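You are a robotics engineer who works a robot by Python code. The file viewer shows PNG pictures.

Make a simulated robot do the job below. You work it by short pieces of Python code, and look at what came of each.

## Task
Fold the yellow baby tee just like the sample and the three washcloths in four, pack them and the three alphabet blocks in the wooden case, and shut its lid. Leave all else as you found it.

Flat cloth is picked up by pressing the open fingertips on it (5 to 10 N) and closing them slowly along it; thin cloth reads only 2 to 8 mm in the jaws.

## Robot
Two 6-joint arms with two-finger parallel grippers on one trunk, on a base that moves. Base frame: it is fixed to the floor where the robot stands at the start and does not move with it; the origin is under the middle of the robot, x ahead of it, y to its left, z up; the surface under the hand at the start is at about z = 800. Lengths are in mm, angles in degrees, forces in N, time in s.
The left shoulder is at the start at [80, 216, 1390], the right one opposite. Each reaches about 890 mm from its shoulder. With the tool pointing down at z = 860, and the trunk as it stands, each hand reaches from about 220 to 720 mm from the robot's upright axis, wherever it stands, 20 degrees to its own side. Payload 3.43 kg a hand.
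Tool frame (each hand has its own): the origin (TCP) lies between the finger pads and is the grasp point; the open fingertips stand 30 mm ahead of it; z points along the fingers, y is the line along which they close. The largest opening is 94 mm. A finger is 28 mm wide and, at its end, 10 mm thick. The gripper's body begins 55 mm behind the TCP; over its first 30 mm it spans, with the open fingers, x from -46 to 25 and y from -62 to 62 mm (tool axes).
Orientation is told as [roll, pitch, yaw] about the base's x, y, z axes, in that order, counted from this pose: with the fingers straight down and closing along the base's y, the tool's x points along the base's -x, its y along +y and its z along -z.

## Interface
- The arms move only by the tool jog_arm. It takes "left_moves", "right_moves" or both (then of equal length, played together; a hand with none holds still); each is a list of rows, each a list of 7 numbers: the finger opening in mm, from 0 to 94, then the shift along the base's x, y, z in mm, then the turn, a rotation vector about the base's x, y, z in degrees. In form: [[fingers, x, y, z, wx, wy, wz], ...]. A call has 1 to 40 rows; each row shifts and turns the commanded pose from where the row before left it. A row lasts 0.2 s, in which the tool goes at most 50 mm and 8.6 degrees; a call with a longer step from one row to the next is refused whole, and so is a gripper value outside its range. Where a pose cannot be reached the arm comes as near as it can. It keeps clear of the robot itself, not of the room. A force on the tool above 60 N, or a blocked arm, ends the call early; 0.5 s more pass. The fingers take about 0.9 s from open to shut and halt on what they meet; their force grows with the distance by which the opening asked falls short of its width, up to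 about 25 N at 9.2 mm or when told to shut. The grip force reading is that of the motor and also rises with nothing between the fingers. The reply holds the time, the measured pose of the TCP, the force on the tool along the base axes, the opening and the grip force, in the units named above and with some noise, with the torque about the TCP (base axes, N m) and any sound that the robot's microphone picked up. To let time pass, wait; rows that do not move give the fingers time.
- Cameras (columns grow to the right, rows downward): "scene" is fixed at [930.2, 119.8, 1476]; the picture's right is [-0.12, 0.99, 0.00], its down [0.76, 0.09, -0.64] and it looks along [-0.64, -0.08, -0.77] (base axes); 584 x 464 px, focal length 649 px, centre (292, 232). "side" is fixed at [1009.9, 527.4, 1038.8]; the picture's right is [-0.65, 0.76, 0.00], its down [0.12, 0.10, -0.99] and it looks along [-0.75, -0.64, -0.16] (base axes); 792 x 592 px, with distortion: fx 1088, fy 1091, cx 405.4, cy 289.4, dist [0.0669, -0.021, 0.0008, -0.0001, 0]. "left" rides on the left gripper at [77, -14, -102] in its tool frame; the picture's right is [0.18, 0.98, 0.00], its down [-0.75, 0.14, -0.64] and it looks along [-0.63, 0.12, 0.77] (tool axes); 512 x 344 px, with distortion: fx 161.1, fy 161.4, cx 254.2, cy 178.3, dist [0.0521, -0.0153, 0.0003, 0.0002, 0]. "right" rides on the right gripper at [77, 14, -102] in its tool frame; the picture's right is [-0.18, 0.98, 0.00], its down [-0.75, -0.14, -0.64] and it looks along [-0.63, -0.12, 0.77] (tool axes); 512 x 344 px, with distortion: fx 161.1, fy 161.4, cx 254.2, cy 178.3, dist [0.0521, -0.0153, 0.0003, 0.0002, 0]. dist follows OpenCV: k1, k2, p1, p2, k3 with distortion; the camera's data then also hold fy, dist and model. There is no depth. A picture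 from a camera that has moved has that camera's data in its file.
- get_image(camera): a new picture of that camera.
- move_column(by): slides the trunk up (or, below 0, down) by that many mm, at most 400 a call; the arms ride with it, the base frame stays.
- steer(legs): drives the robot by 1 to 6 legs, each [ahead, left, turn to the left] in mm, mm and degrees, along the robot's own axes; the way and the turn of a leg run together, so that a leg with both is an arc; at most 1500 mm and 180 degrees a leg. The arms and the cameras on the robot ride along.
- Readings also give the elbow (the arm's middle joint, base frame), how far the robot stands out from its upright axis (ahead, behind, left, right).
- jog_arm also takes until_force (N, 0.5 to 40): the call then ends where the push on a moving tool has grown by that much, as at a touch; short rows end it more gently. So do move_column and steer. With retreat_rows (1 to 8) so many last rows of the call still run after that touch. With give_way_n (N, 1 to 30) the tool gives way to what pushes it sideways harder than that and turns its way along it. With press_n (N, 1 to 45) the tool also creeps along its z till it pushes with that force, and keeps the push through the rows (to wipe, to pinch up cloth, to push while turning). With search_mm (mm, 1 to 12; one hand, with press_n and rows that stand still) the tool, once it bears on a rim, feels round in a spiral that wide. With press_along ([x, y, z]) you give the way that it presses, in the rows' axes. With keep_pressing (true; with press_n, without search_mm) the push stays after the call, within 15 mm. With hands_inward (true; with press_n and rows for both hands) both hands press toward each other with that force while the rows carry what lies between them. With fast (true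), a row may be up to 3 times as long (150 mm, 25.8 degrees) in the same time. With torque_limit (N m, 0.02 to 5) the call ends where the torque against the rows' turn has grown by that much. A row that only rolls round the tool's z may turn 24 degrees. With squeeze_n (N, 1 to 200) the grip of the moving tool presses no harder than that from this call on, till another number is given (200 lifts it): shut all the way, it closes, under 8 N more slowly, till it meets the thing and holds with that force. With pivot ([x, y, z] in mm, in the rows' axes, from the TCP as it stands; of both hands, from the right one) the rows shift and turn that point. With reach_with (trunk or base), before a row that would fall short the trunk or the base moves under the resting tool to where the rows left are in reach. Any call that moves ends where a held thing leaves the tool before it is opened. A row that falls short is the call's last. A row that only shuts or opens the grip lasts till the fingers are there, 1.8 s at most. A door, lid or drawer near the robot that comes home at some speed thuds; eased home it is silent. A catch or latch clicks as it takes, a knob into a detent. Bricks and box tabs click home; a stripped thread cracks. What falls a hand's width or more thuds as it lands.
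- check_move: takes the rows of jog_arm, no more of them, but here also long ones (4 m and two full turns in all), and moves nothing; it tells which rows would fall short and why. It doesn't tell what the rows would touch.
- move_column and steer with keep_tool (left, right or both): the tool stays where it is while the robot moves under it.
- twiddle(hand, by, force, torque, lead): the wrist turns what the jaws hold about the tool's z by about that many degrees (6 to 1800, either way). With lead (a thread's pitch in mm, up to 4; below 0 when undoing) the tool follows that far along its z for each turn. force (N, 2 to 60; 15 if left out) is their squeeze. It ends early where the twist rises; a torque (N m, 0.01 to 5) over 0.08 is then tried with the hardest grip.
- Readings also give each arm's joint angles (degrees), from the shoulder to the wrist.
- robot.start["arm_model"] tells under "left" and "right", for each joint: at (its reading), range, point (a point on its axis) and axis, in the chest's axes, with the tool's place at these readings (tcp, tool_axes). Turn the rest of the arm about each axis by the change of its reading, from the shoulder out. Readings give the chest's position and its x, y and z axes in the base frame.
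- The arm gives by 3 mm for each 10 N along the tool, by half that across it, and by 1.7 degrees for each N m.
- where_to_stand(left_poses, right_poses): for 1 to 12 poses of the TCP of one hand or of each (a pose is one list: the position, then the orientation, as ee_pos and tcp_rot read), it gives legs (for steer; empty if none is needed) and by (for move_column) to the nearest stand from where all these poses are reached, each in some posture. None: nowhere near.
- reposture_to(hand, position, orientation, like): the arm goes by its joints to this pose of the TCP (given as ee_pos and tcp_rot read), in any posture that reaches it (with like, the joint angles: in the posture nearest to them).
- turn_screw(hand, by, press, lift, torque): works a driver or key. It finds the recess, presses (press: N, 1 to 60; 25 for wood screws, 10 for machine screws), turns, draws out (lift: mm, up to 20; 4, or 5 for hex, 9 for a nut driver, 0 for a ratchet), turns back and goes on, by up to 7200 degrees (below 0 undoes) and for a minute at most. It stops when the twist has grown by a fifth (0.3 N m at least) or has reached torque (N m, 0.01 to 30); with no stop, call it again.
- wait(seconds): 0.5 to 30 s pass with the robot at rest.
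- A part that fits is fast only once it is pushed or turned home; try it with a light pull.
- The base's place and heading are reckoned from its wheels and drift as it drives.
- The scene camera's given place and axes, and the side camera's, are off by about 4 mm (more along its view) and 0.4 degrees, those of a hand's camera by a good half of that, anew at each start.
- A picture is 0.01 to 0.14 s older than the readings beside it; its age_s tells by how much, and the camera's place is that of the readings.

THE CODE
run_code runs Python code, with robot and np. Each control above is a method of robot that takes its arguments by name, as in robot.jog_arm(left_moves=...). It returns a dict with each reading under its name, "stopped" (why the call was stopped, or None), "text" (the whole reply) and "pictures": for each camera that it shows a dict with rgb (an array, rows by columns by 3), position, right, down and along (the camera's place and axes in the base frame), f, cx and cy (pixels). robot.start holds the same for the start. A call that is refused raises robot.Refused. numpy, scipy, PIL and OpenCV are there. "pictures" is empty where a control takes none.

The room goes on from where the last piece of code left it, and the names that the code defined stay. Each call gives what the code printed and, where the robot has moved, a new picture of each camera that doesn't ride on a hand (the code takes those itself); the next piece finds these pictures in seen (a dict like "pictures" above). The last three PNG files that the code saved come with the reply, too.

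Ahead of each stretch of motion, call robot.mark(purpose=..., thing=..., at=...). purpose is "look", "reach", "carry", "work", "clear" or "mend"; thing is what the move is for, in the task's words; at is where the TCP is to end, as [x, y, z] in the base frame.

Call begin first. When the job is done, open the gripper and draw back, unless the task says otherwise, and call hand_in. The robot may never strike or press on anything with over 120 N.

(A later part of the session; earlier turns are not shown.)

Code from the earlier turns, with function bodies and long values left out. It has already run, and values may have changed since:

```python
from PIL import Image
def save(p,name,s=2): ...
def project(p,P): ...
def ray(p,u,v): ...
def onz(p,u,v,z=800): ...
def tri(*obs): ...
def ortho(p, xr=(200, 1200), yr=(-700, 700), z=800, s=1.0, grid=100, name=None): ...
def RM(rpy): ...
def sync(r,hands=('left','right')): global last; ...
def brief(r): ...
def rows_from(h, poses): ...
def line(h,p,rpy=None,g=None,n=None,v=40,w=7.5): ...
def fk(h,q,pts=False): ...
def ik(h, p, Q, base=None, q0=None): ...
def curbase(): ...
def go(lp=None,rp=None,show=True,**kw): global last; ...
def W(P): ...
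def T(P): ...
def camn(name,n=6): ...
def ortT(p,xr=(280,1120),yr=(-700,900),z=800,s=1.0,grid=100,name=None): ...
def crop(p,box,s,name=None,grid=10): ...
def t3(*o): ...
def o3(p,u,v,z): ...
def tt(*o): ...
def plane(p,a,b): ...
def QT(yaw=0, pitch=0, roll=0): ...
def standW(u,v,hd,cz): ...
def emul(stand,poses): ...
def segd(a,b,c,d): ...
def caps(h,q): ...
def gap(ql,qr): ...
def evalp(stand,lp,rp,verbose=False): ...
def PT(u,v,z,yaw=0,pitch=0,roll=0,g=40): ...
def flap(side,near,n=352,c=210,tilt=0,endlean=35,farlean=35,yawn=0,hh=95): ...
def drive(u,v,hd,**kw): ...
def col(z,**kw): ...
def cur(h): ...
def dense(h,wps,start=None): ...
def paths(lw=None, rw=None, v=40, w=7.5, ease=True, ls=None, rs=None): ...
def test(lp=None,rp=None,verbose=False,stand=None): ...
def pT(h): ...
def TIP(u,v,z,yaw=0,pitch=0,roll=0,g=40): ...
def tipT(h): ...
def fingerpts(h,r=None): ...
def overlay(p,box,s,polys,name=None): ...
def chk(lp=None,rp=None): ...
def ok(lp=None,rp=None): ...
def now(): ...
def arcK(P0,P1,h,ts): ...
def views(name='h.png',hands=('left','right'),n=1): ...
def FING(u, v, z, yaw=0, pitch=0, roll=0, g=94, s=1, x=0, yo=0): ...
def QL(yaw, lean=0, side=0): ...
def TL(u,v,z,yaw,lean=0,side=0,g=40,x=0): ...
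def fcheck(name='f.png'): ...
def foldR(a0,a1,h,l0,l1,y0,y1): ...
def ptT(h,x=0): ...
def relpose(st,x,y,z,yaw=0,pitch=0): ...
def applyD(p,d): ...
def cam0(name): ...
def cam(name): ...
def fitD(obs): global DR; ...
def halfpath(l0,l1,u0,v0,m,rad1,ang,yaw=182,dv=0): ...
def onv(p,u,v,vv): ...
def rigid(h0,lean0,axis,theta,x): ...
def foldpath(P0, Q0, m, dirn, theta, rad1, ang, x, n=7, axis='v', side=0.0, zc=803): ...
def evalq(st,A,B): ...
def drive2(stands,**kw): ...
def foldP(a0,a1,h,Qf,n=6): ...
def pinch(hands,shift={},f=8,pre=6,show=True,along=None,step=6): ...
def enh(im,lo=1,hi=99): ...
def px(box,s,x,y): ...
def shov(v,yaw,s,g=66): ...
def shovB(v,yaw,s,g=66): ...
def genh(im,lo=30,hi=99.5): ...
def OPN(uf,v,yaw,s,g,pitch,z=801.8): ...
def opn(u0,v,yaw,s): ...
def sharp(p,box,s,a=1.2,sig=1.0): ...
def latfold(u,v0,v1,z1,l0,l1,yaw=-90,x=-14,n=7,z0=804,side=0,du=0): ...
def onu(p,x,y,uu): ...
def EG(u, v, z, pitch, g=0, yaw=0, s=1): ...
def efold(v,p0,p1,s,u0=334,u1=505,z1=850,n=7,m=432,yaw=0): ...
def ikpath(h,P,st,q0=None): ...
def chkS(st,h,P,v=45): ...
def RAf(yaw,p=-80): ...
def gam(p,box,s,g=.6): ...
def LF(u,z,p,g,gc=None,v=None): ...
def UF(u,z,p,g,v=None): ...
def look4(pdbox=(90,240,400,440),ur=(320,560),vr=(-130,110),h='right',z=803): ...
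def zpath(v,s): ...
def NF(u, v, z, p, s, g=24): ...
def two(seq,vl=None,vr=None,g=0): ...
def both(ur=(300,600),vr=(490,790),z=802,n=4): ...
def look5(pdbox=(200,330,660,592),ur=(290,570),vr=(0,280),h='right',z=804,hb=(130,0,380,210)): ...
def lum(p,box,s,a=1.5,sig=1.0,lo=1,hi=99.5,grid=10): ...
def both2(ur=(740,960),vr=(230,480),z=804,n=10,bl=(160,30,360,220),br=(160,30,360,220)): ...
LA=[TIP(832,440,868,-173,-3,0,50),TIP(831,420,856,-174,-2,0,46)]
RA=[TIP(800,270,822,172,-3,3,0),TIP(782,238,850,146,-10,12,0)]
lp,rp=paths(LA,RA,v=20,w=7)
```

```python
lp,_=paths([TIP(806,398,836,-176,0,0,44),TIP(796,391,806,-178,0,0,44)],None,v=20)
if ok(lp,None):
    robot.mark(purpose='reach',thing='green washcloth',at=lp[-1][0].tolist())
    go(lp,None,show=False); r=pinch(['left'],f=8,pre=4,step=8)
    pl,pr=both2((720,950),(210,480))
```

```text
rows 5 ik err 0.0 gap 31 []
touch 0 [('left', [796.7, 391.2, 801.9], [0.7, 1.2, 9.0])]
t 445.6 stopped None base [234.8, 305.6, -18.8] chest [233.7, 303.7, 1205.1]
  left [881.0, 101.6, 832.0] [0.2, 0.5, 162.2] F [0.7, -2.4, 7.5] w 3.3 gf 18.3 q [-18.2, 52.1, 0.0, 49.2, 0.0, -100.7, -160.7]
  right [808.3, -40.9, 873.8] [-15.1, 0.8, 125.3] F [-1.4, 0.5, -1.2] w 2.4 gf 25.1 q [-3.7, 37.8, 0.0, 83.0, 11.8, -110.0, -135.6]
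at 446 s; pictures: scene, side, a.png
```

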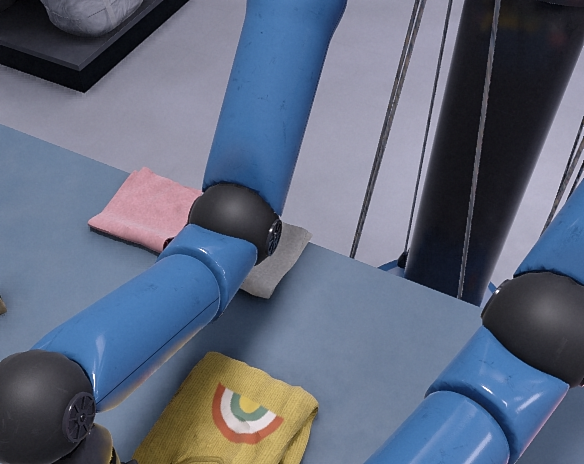

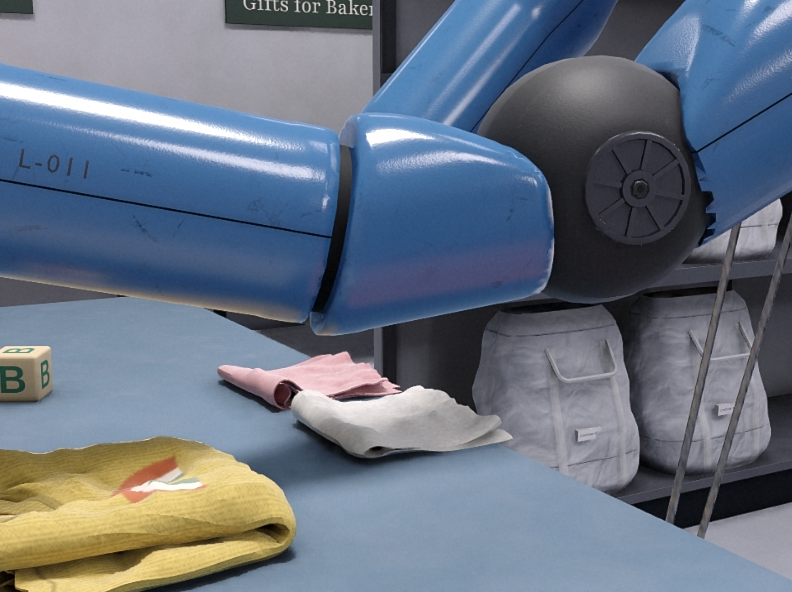

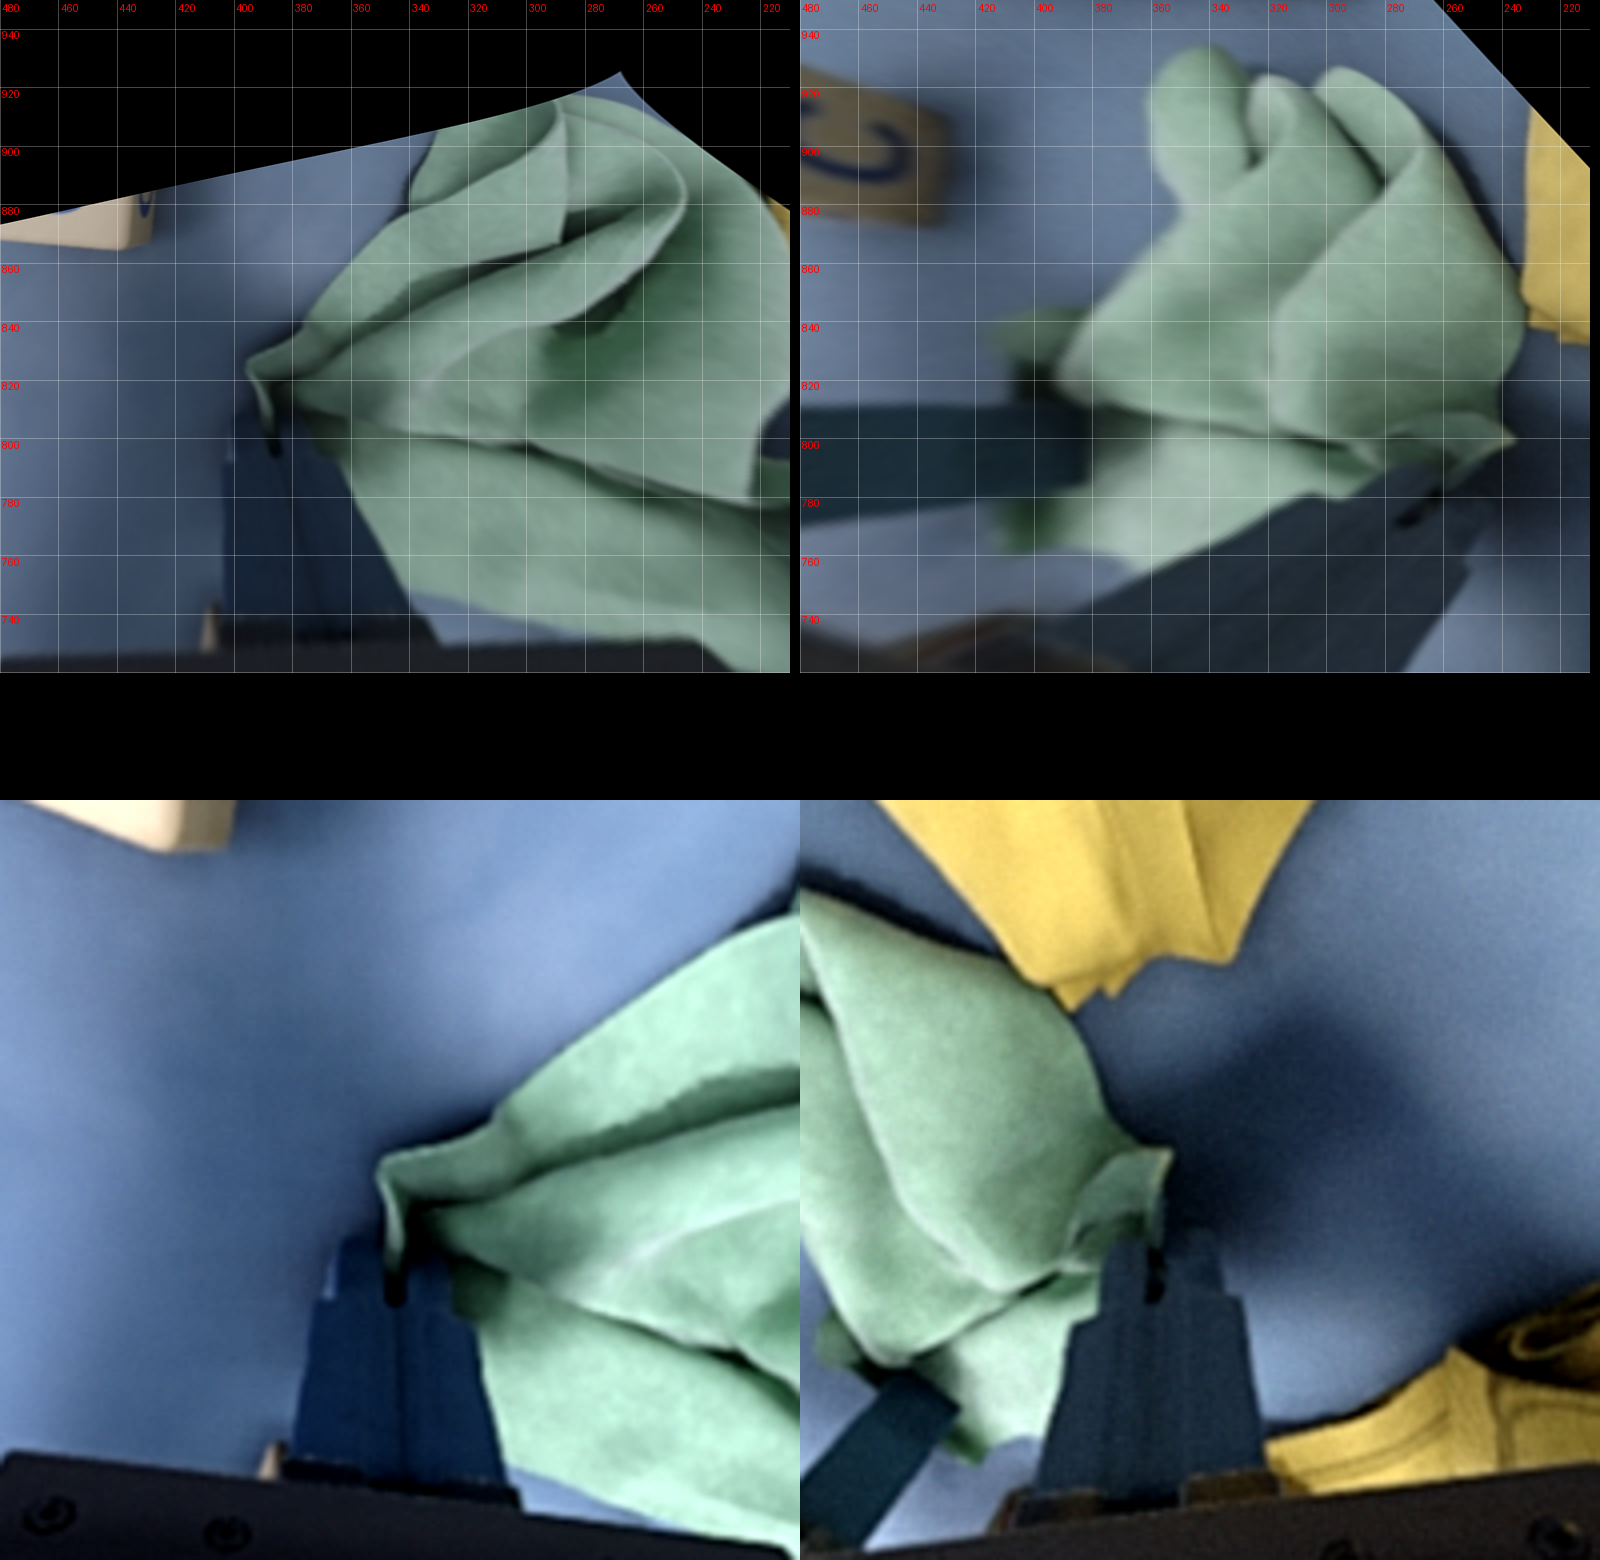

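```python
LA=[TIP(794,398,830,-165,-3,-4,0),TIP(784,414,875,-128,-9,-17,0),TIP(770,424,915,-92,-14,-28,0)]
RA=[TIP(781,239,862,138,-11,14,0),TIP(777,243,888,116,-13,21,0),TIP(770,247,915,92,-14,28,0)]
lp,rp=paths(LA,RA,v=22,w=8)
if ok(lp,rp):
    robot.mark(purpose='work',thing='green washcloth',at=TIP(770,247,1095,92,-14,28,0)[0].tolist())
    r=go(lp,rp)
    if min(r['left_grip_width'],r['right_grip_width'])>1.2 and not r['stopped']: col(1385)
    views('h.png',n=4)
```

```text
rows 13 ik err 0.0 gap 39 []
t 448.6 stopped None base [234.7, 305.6, -18.8] chest [234.3, 303.7, 1205.2]
  left [864.1, 159.2, 936.2] [14.8, -28.3, -111.6] F [0.7, -2.6, 0.4] w 3.0 gf 17.4 q [-5.7, 37.1, 0.0, 92.2, 28.0, -108.9, -69.2]
  right [796.2, -34.4, 935.8] [-14.8, -28.2, 72.7] F [-0.5, 2.5, -0.1] w 2.4 gf 25.1 q [1.8, 36.4, 0.0, 93.5, 30.5, -111.9, -73.6]
t 451.4 stopped None base [234.7, 305.7, -18.8] chest [234.5, 303.6, 1385.1]
  left [864.8, 158.8, 1115.5] [14.7, -28.3, -111.6] F [-0.2, -4.6, 0.1] w 3.0 gf 17.2 q [-5.7, 37.1, 0.0, 92.0, 28.0, -108.7, -69.3]
  right [796.0, -35.1, 1115.1] [-14.7, -28.2, 72.7] F [0.8, 1.4, -1.5] w 2.4 gf 25.3 q [1.9, 36.3, 0.0, 93.5, 30.6, -111.9, -73.7]
at 454 s; pictures: scene, side, h.png
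```

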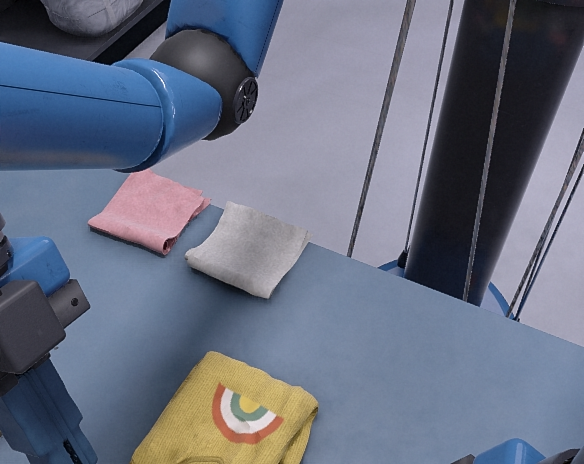

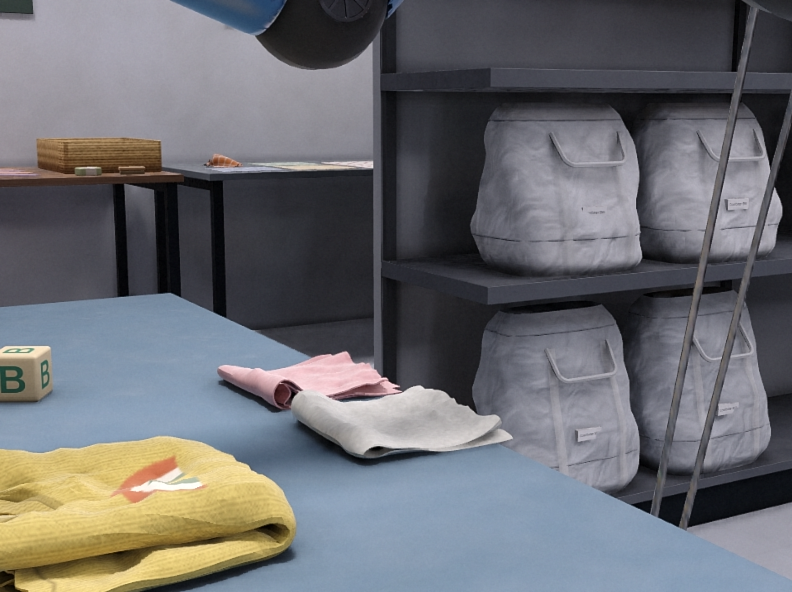

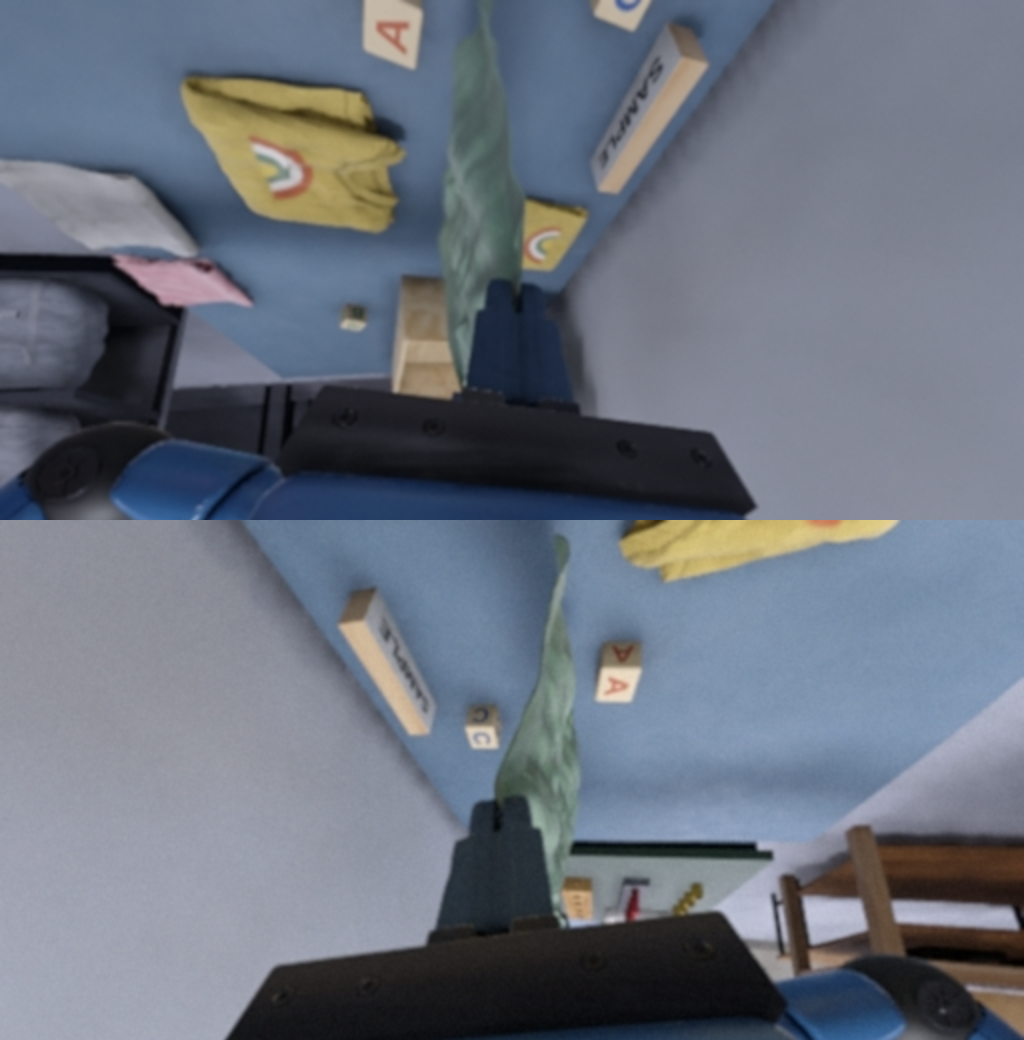

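```python
VC=472
def cor(seq,half=87.5,g=0):
    return ([TIP(s[0],VC+half,s[1],-91,s[2],-s[3],s[4] if len(s)>4 else g) for s in seq],[TIP(s[0],VC-half,s[1],91,s[2],s[3],s[4] if len(s)>4 else g) for s in seq])
seq=[(400,1055,-26,28),(298,1022,-32,28),(290,960,-22,28),(298,895,-10,28),(312,862,-4,28),(345,846,3,27),(430,844,8,26),(512,844,10,24)]
LA,RA=cor(seq)
print(evalq(standW(-116,474,0.6,1385),LA,RA))
print(chkS((-116,474,0.6,1385),'left',LA)[1],chkS((-116,474,0.6,1385),'right',RA)[1])
```

```text
([0, 0, 0, 0, 0, 0, 0, 0], 143, array([ -4.,  48.,   0.,  28.,  24., -85., -94.]))
ok ok
at 454 s; pictures: scene, side
```

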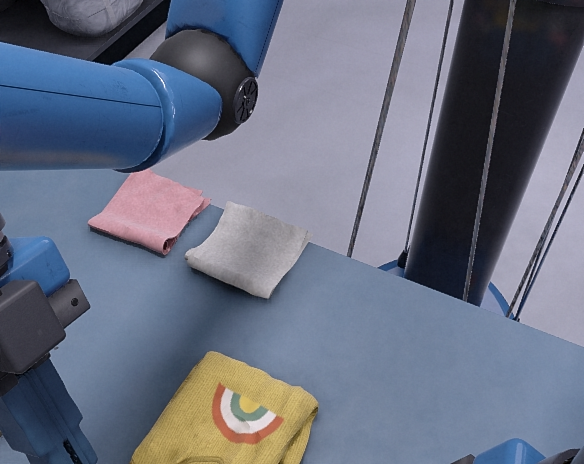

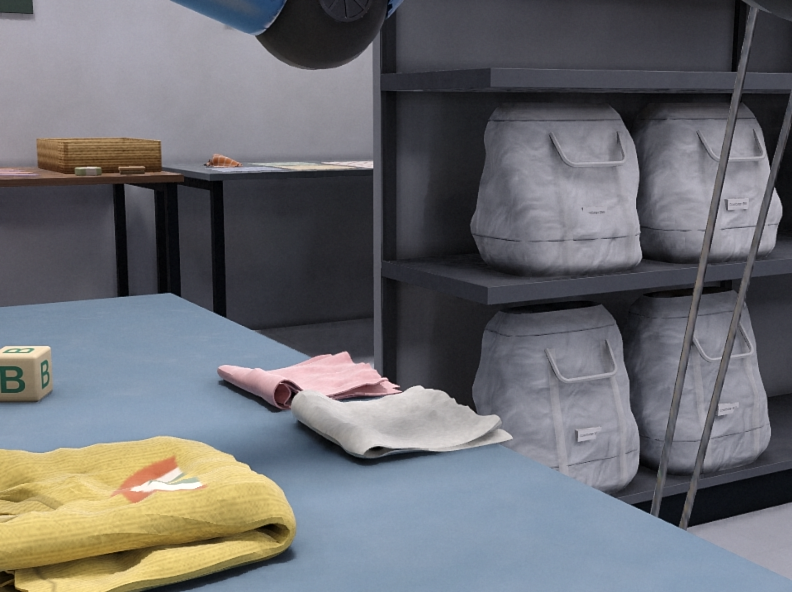

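```python
robot.mark(purpose='carry',thing='green washcloth',at=RA[-1][0].tolist())
drive(-116,476,0.6); print(tipT('left'),tipT('right'))
LA,RA=cor(seq[:2]); lp,rp=paths(LA,RA,v=36)
if ok(lp,rp):
    go(lp,rp); views('h.png',n=3)
```

```text
t 456.1 stopped None base [54.4, 482.3, -19.3] chest [53.1, 485.7, 1385.2]
  left [682.7, 338.5, 1116.4] [14.9, -28.3, -111.9] F [-0.2, -3.3, -2.2] w 3.0 gf 17.7 q [-5.7, 37.1, 0.0, 92.2, 28.0, -108.8, -69.2]
  right [613.3, 145.0, 1116.5] [-14.8, -28.1, 72.5] F [1.3, 2.4, -0.7] w 2.4 gf 25.2 q [1.9, 36.3, 0.0, 93.7, 30.5, -112.0, -73.6]
stand [-110.  473.] 0.2
[ 537.7  532.9 1090.9] [ 536.9  355.3 1090.9]
rows 9 ik err 0.0 gap 143 []
t 459.9 stopped None base [54.6, 482.0, -19.3] chest [54.3, 484.5, 1385.1]
  left [456.8, 443.9, 1043.9] [32.3, -27.4, -110.6] F [0.7, -2.7, -0.8] w 3.0 gf 18.1 q [-10.7, -15.2, 0.0, 144.5, 17.4, -91.0, -66.3]
  right [390.4, 256.3, 1043.8] [-32.2, -27.7, 71.4] F [0.7, 2.6, 1.2] w 2.4 gf 25.5 q [-8.0, -15.9, 0.0, 144.9, 18.8, -91.2, -67.6]
at 461 s; pictures: scene, side, h.png
```

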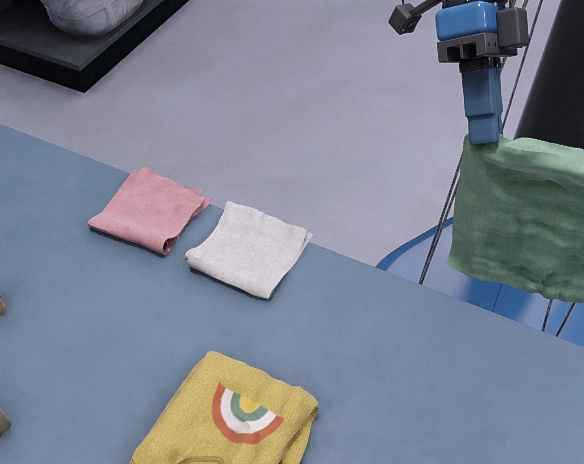

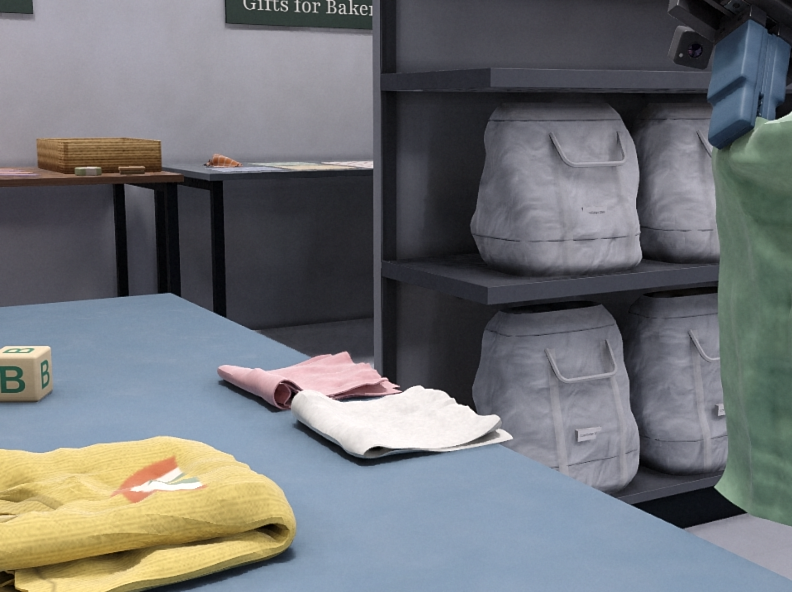

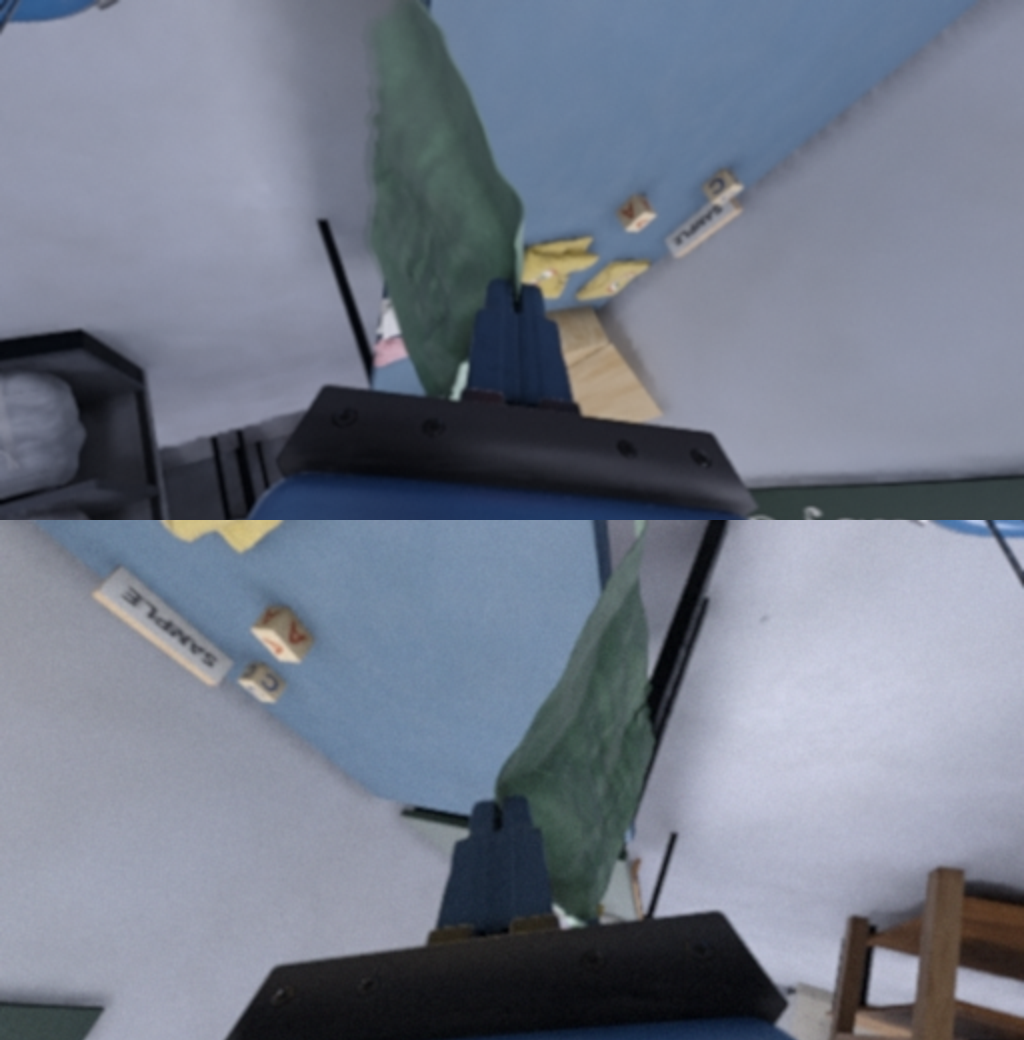

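```python
LA,RA=cor([(293,960,-22,28),(298,895,-10,28),(312,862,-4,28),(345,846,3,27),(430,842,8,26),(506,840,10,24)]); lp,rp=paths(LA,RA,v=28)
def tri3(ur=(290,600),vr=(320,630),z=802,n=4,hb=(130,0,380,210)):
    pl=camn('left',n); pr=camn('right',n); ps=camn('scene',3)
    im=Image.new('RGB',(1950,1290)); s=640/max(ur[1]-ur[0],vr[1]-vr[0])
    for i,p in enumerate((pl,pr,ps)): im.paste(ortT(p,ur,vr,z=z,s=s,grid=20),(650*i,0))
    for i,p in enumerate((pl,pr)): im.paste(crop(p,hb,3,grid=0),(760*i,655))
    im.save('a.png'); return pl,pr,ps
if ok(lp,rp):
    robot.mark(purpose='work',thing='green washcloth',at=rp[-1][0].tolist())
    go(lp,rp,show=False); pl,pr,ps=tri3()
```

```text
rows 15 ik err 0.0 gap 143 []
at 465 s; pictures: scene, side, a.png
```

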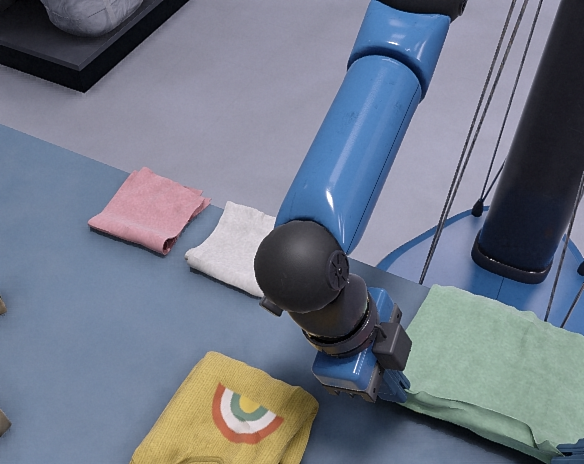

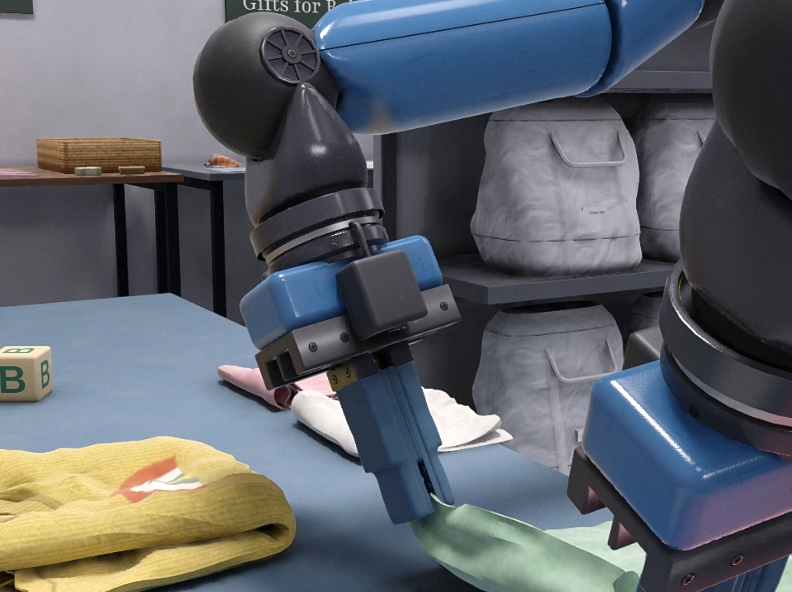

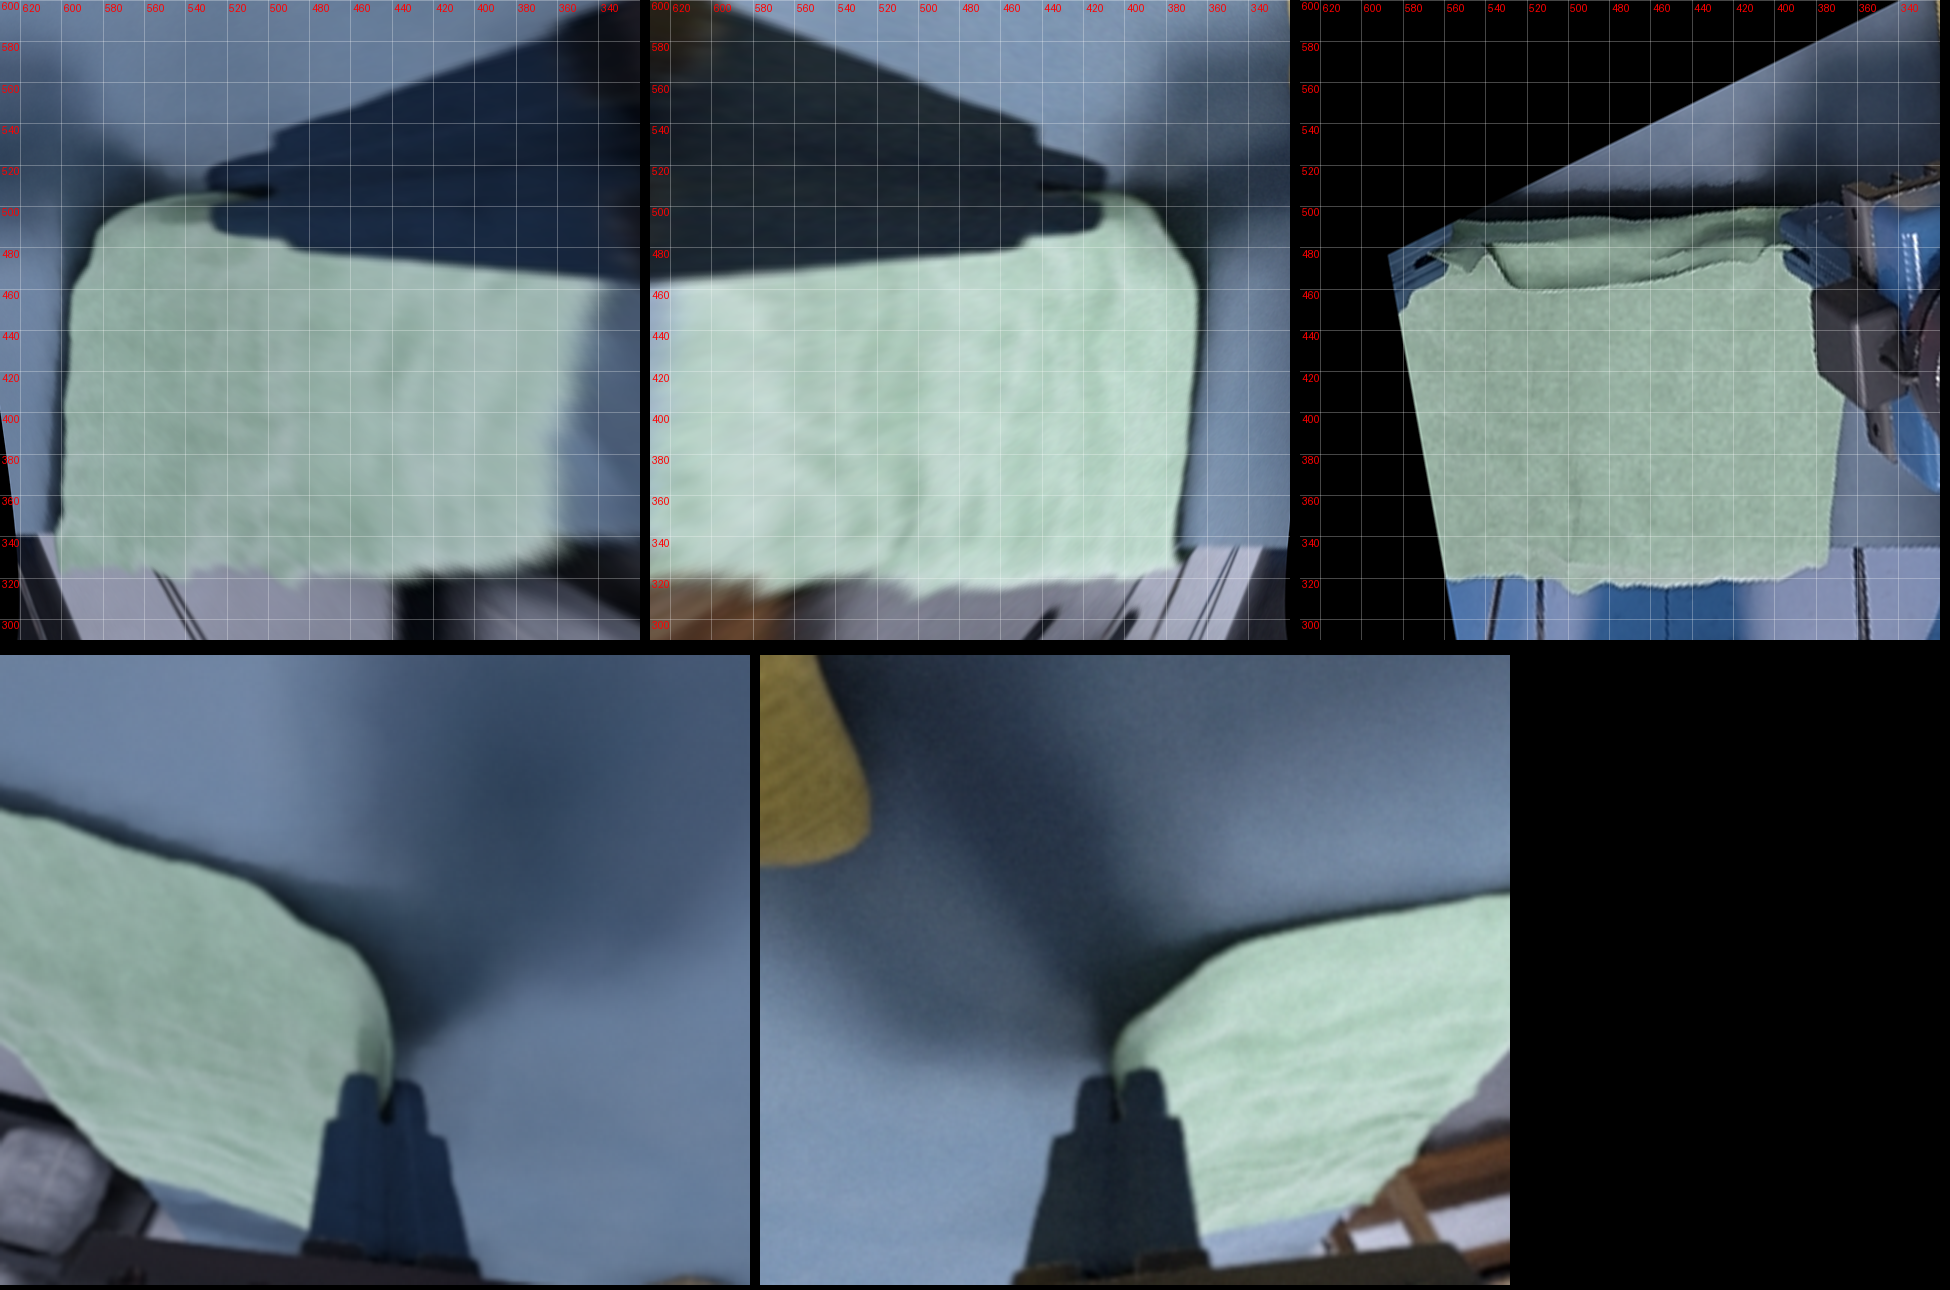

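```python
l1,r1=cor([(512,829,10,23,0),(516,820,10,22,0),(517,820,10,22,20),(519,824,10,22,40),(519,842,7,20,46)])
VL,VR=569,405
LA=[TIP(470,565,876,-90,-12,-12,50),EG(375,VL,880,-38,50,0,-1),EG(300,VL,858,-66,50,0,-1),EG(288,VL,818,-79,50,0,-1),EG(298,VL,803,-82,50,0,-1)]
RA=[TIP(470,392,876,90,-12,12,50),EG(375,VR,880,-38,50,0,1),EG(300,VR,858,-66,50,0,1),EG(288,VR,818,-79,50,0,1),EG(298,VR,803,-82,50,0,1)]
l2,r2=paths(LA,RA,v=42,w=8.2,ls=l1[-1],rs=r1[-1])
if ok(l1+l2,r1+r2):
    robot.mark(purpose='clear',thing='green washcloth',at=r1[-1][0].tolist())
    go(l1,r1,show=False)
    robot.mark(purpose='reach',thing='green washcloth',at=EG(333,VR,803.5,-82,0,0,1)[0].tolist())
    go(l2,r2,show=False); pl=camn('left',5); pr=camn('right',5); ps=camn('scene',3)
    im=Image.new('RGB',(1900,900)); im.paste(crop(pl,(180,0,330,220),4,grid=0),(0,0)); im.paste(crop(pr,(180,0,330,220),4,grid=0),(600,0)); im.paste(ortT(ps,(290,600),(320,630),z=802,s=2.2,grid=20),(1210,0)); im.save('a.png')
```

```text
rows 18 ik err 2.8 gap 68 [(1, 2, 0), (2, 3, 1), (3, 3, 1)]
left hand would fall short: row 2 (row 2: the arm is stretched; short by 4.0 mm and 0.0 degrees; another posture of the arm reaches the last pose; with reach_with the robot looks for a place from which the rows are in reach)
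at 465 s; pictures: scene, side
```

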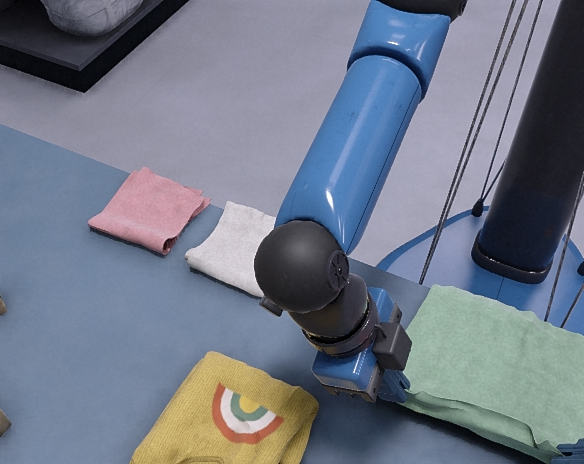

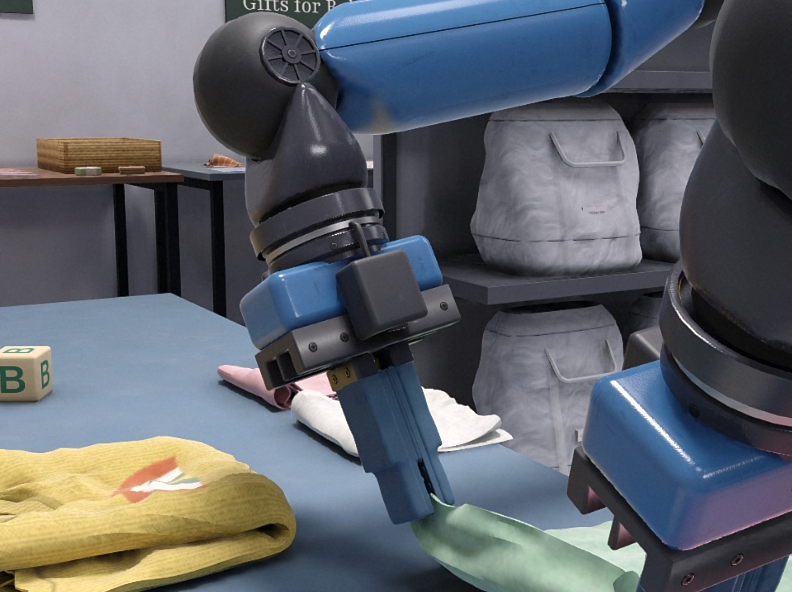

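```python
l1,r1=cor([(512,829,7,23,0),(516,820,4,22,0),(517,820,4,22,20),(519,824,3,22,40),(519,842,1,20,46)])
l2,r2=paths(LA,RA,v=42,w=8.2,ls=l1[-1],rs=r1[-1])
if ok(l1+l2,r1+r2):
    robot.mark(purpose='clear',thing='green washcloth',at=r1[-1][0].tolist())
    go(l1,r1,show=False)
    robot.mark(purpose='reach',thing='green washcloth',at=EG(333,VR,803.5,-82,0,0,1)[0].tolist())
    go(l2,r2,show=False); pl=camn('left',5); pr=camn('right',5); ps=camn('scene',3)
    im=Image.new('RGB',(1900,900)); im.paste(crop(pl,(180,0,330,220),4,grid=0),(0,0)); im.paste(crop(pr,(180,0,330,220),4,grid=0),(600,0)); im.paste(ortT(ps,(290,600),(320,630),z=802,s=2.2,grid=20),(1210,0)); im.save('a.png')
```

```text
rows 17 ik err 0.0 gap 68 []
at 470 s; pictures: scene, side, a.png
```

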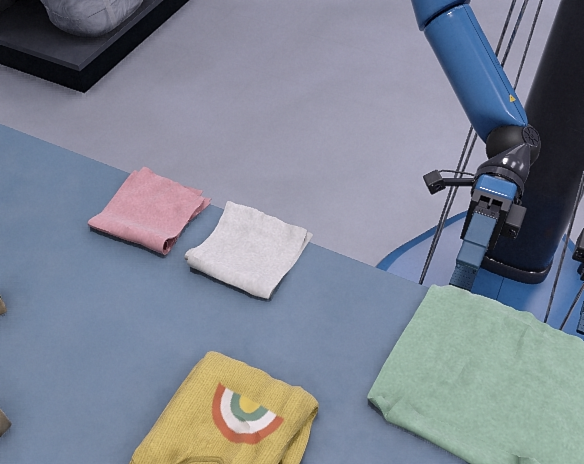

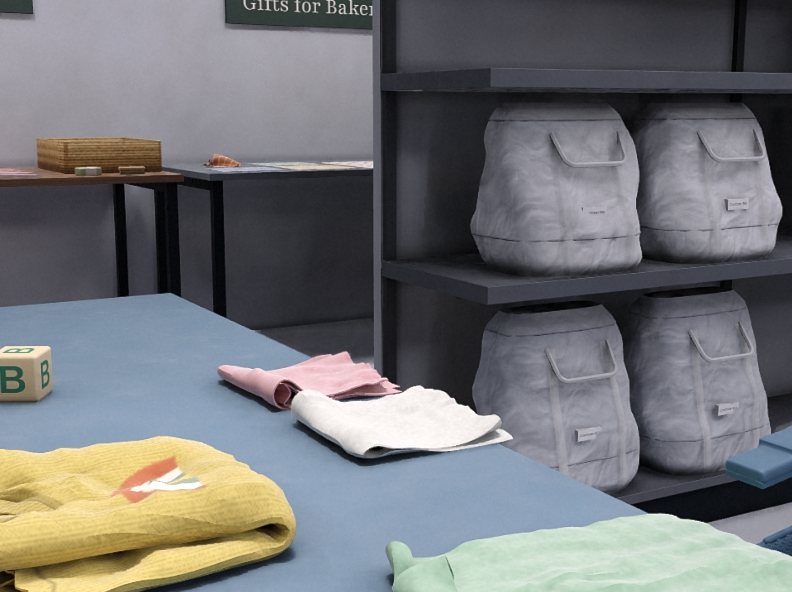

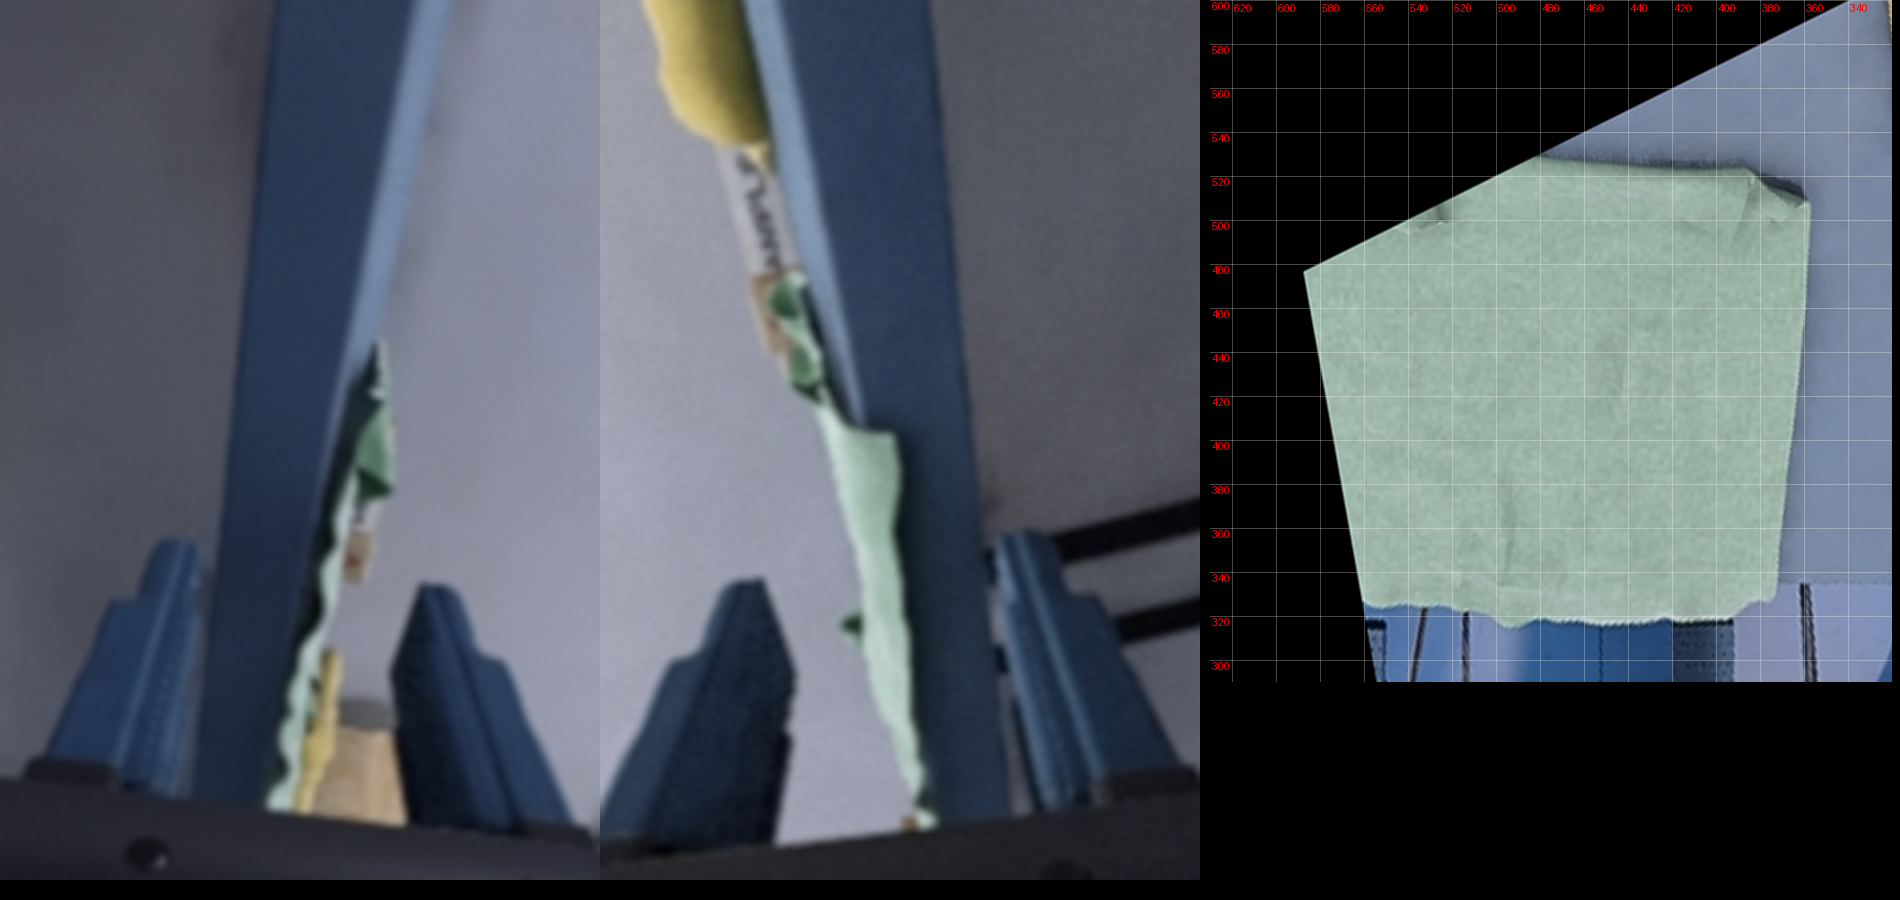

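```python
pl=camn('left',12); ps=camn('scene',10)
im=Image.new('RGB',(1900,1000)); im.paste(lum(pl,(230,70,300,210),7,a=1,grid=10),(0,0)); im.paste(sharp(ps,(420,260,584,360),8,.6),(520,0)); im.save('a.png'); fcheck('f.png')
print([onu(pl,x,y,326).tolist() for x,y in[(275,85),(271,100),(268,115),(263,135),(258,155)]])
```

```text
[[326.0, 621.0, 807.0], [326.0, 609.0, 807.0], [326.0, 596.0, 807.0], [326.0, 575.0, 807.0], [326.0, 551.0, 806.0]]
at 470 s; pictures: a.png, f.png
```

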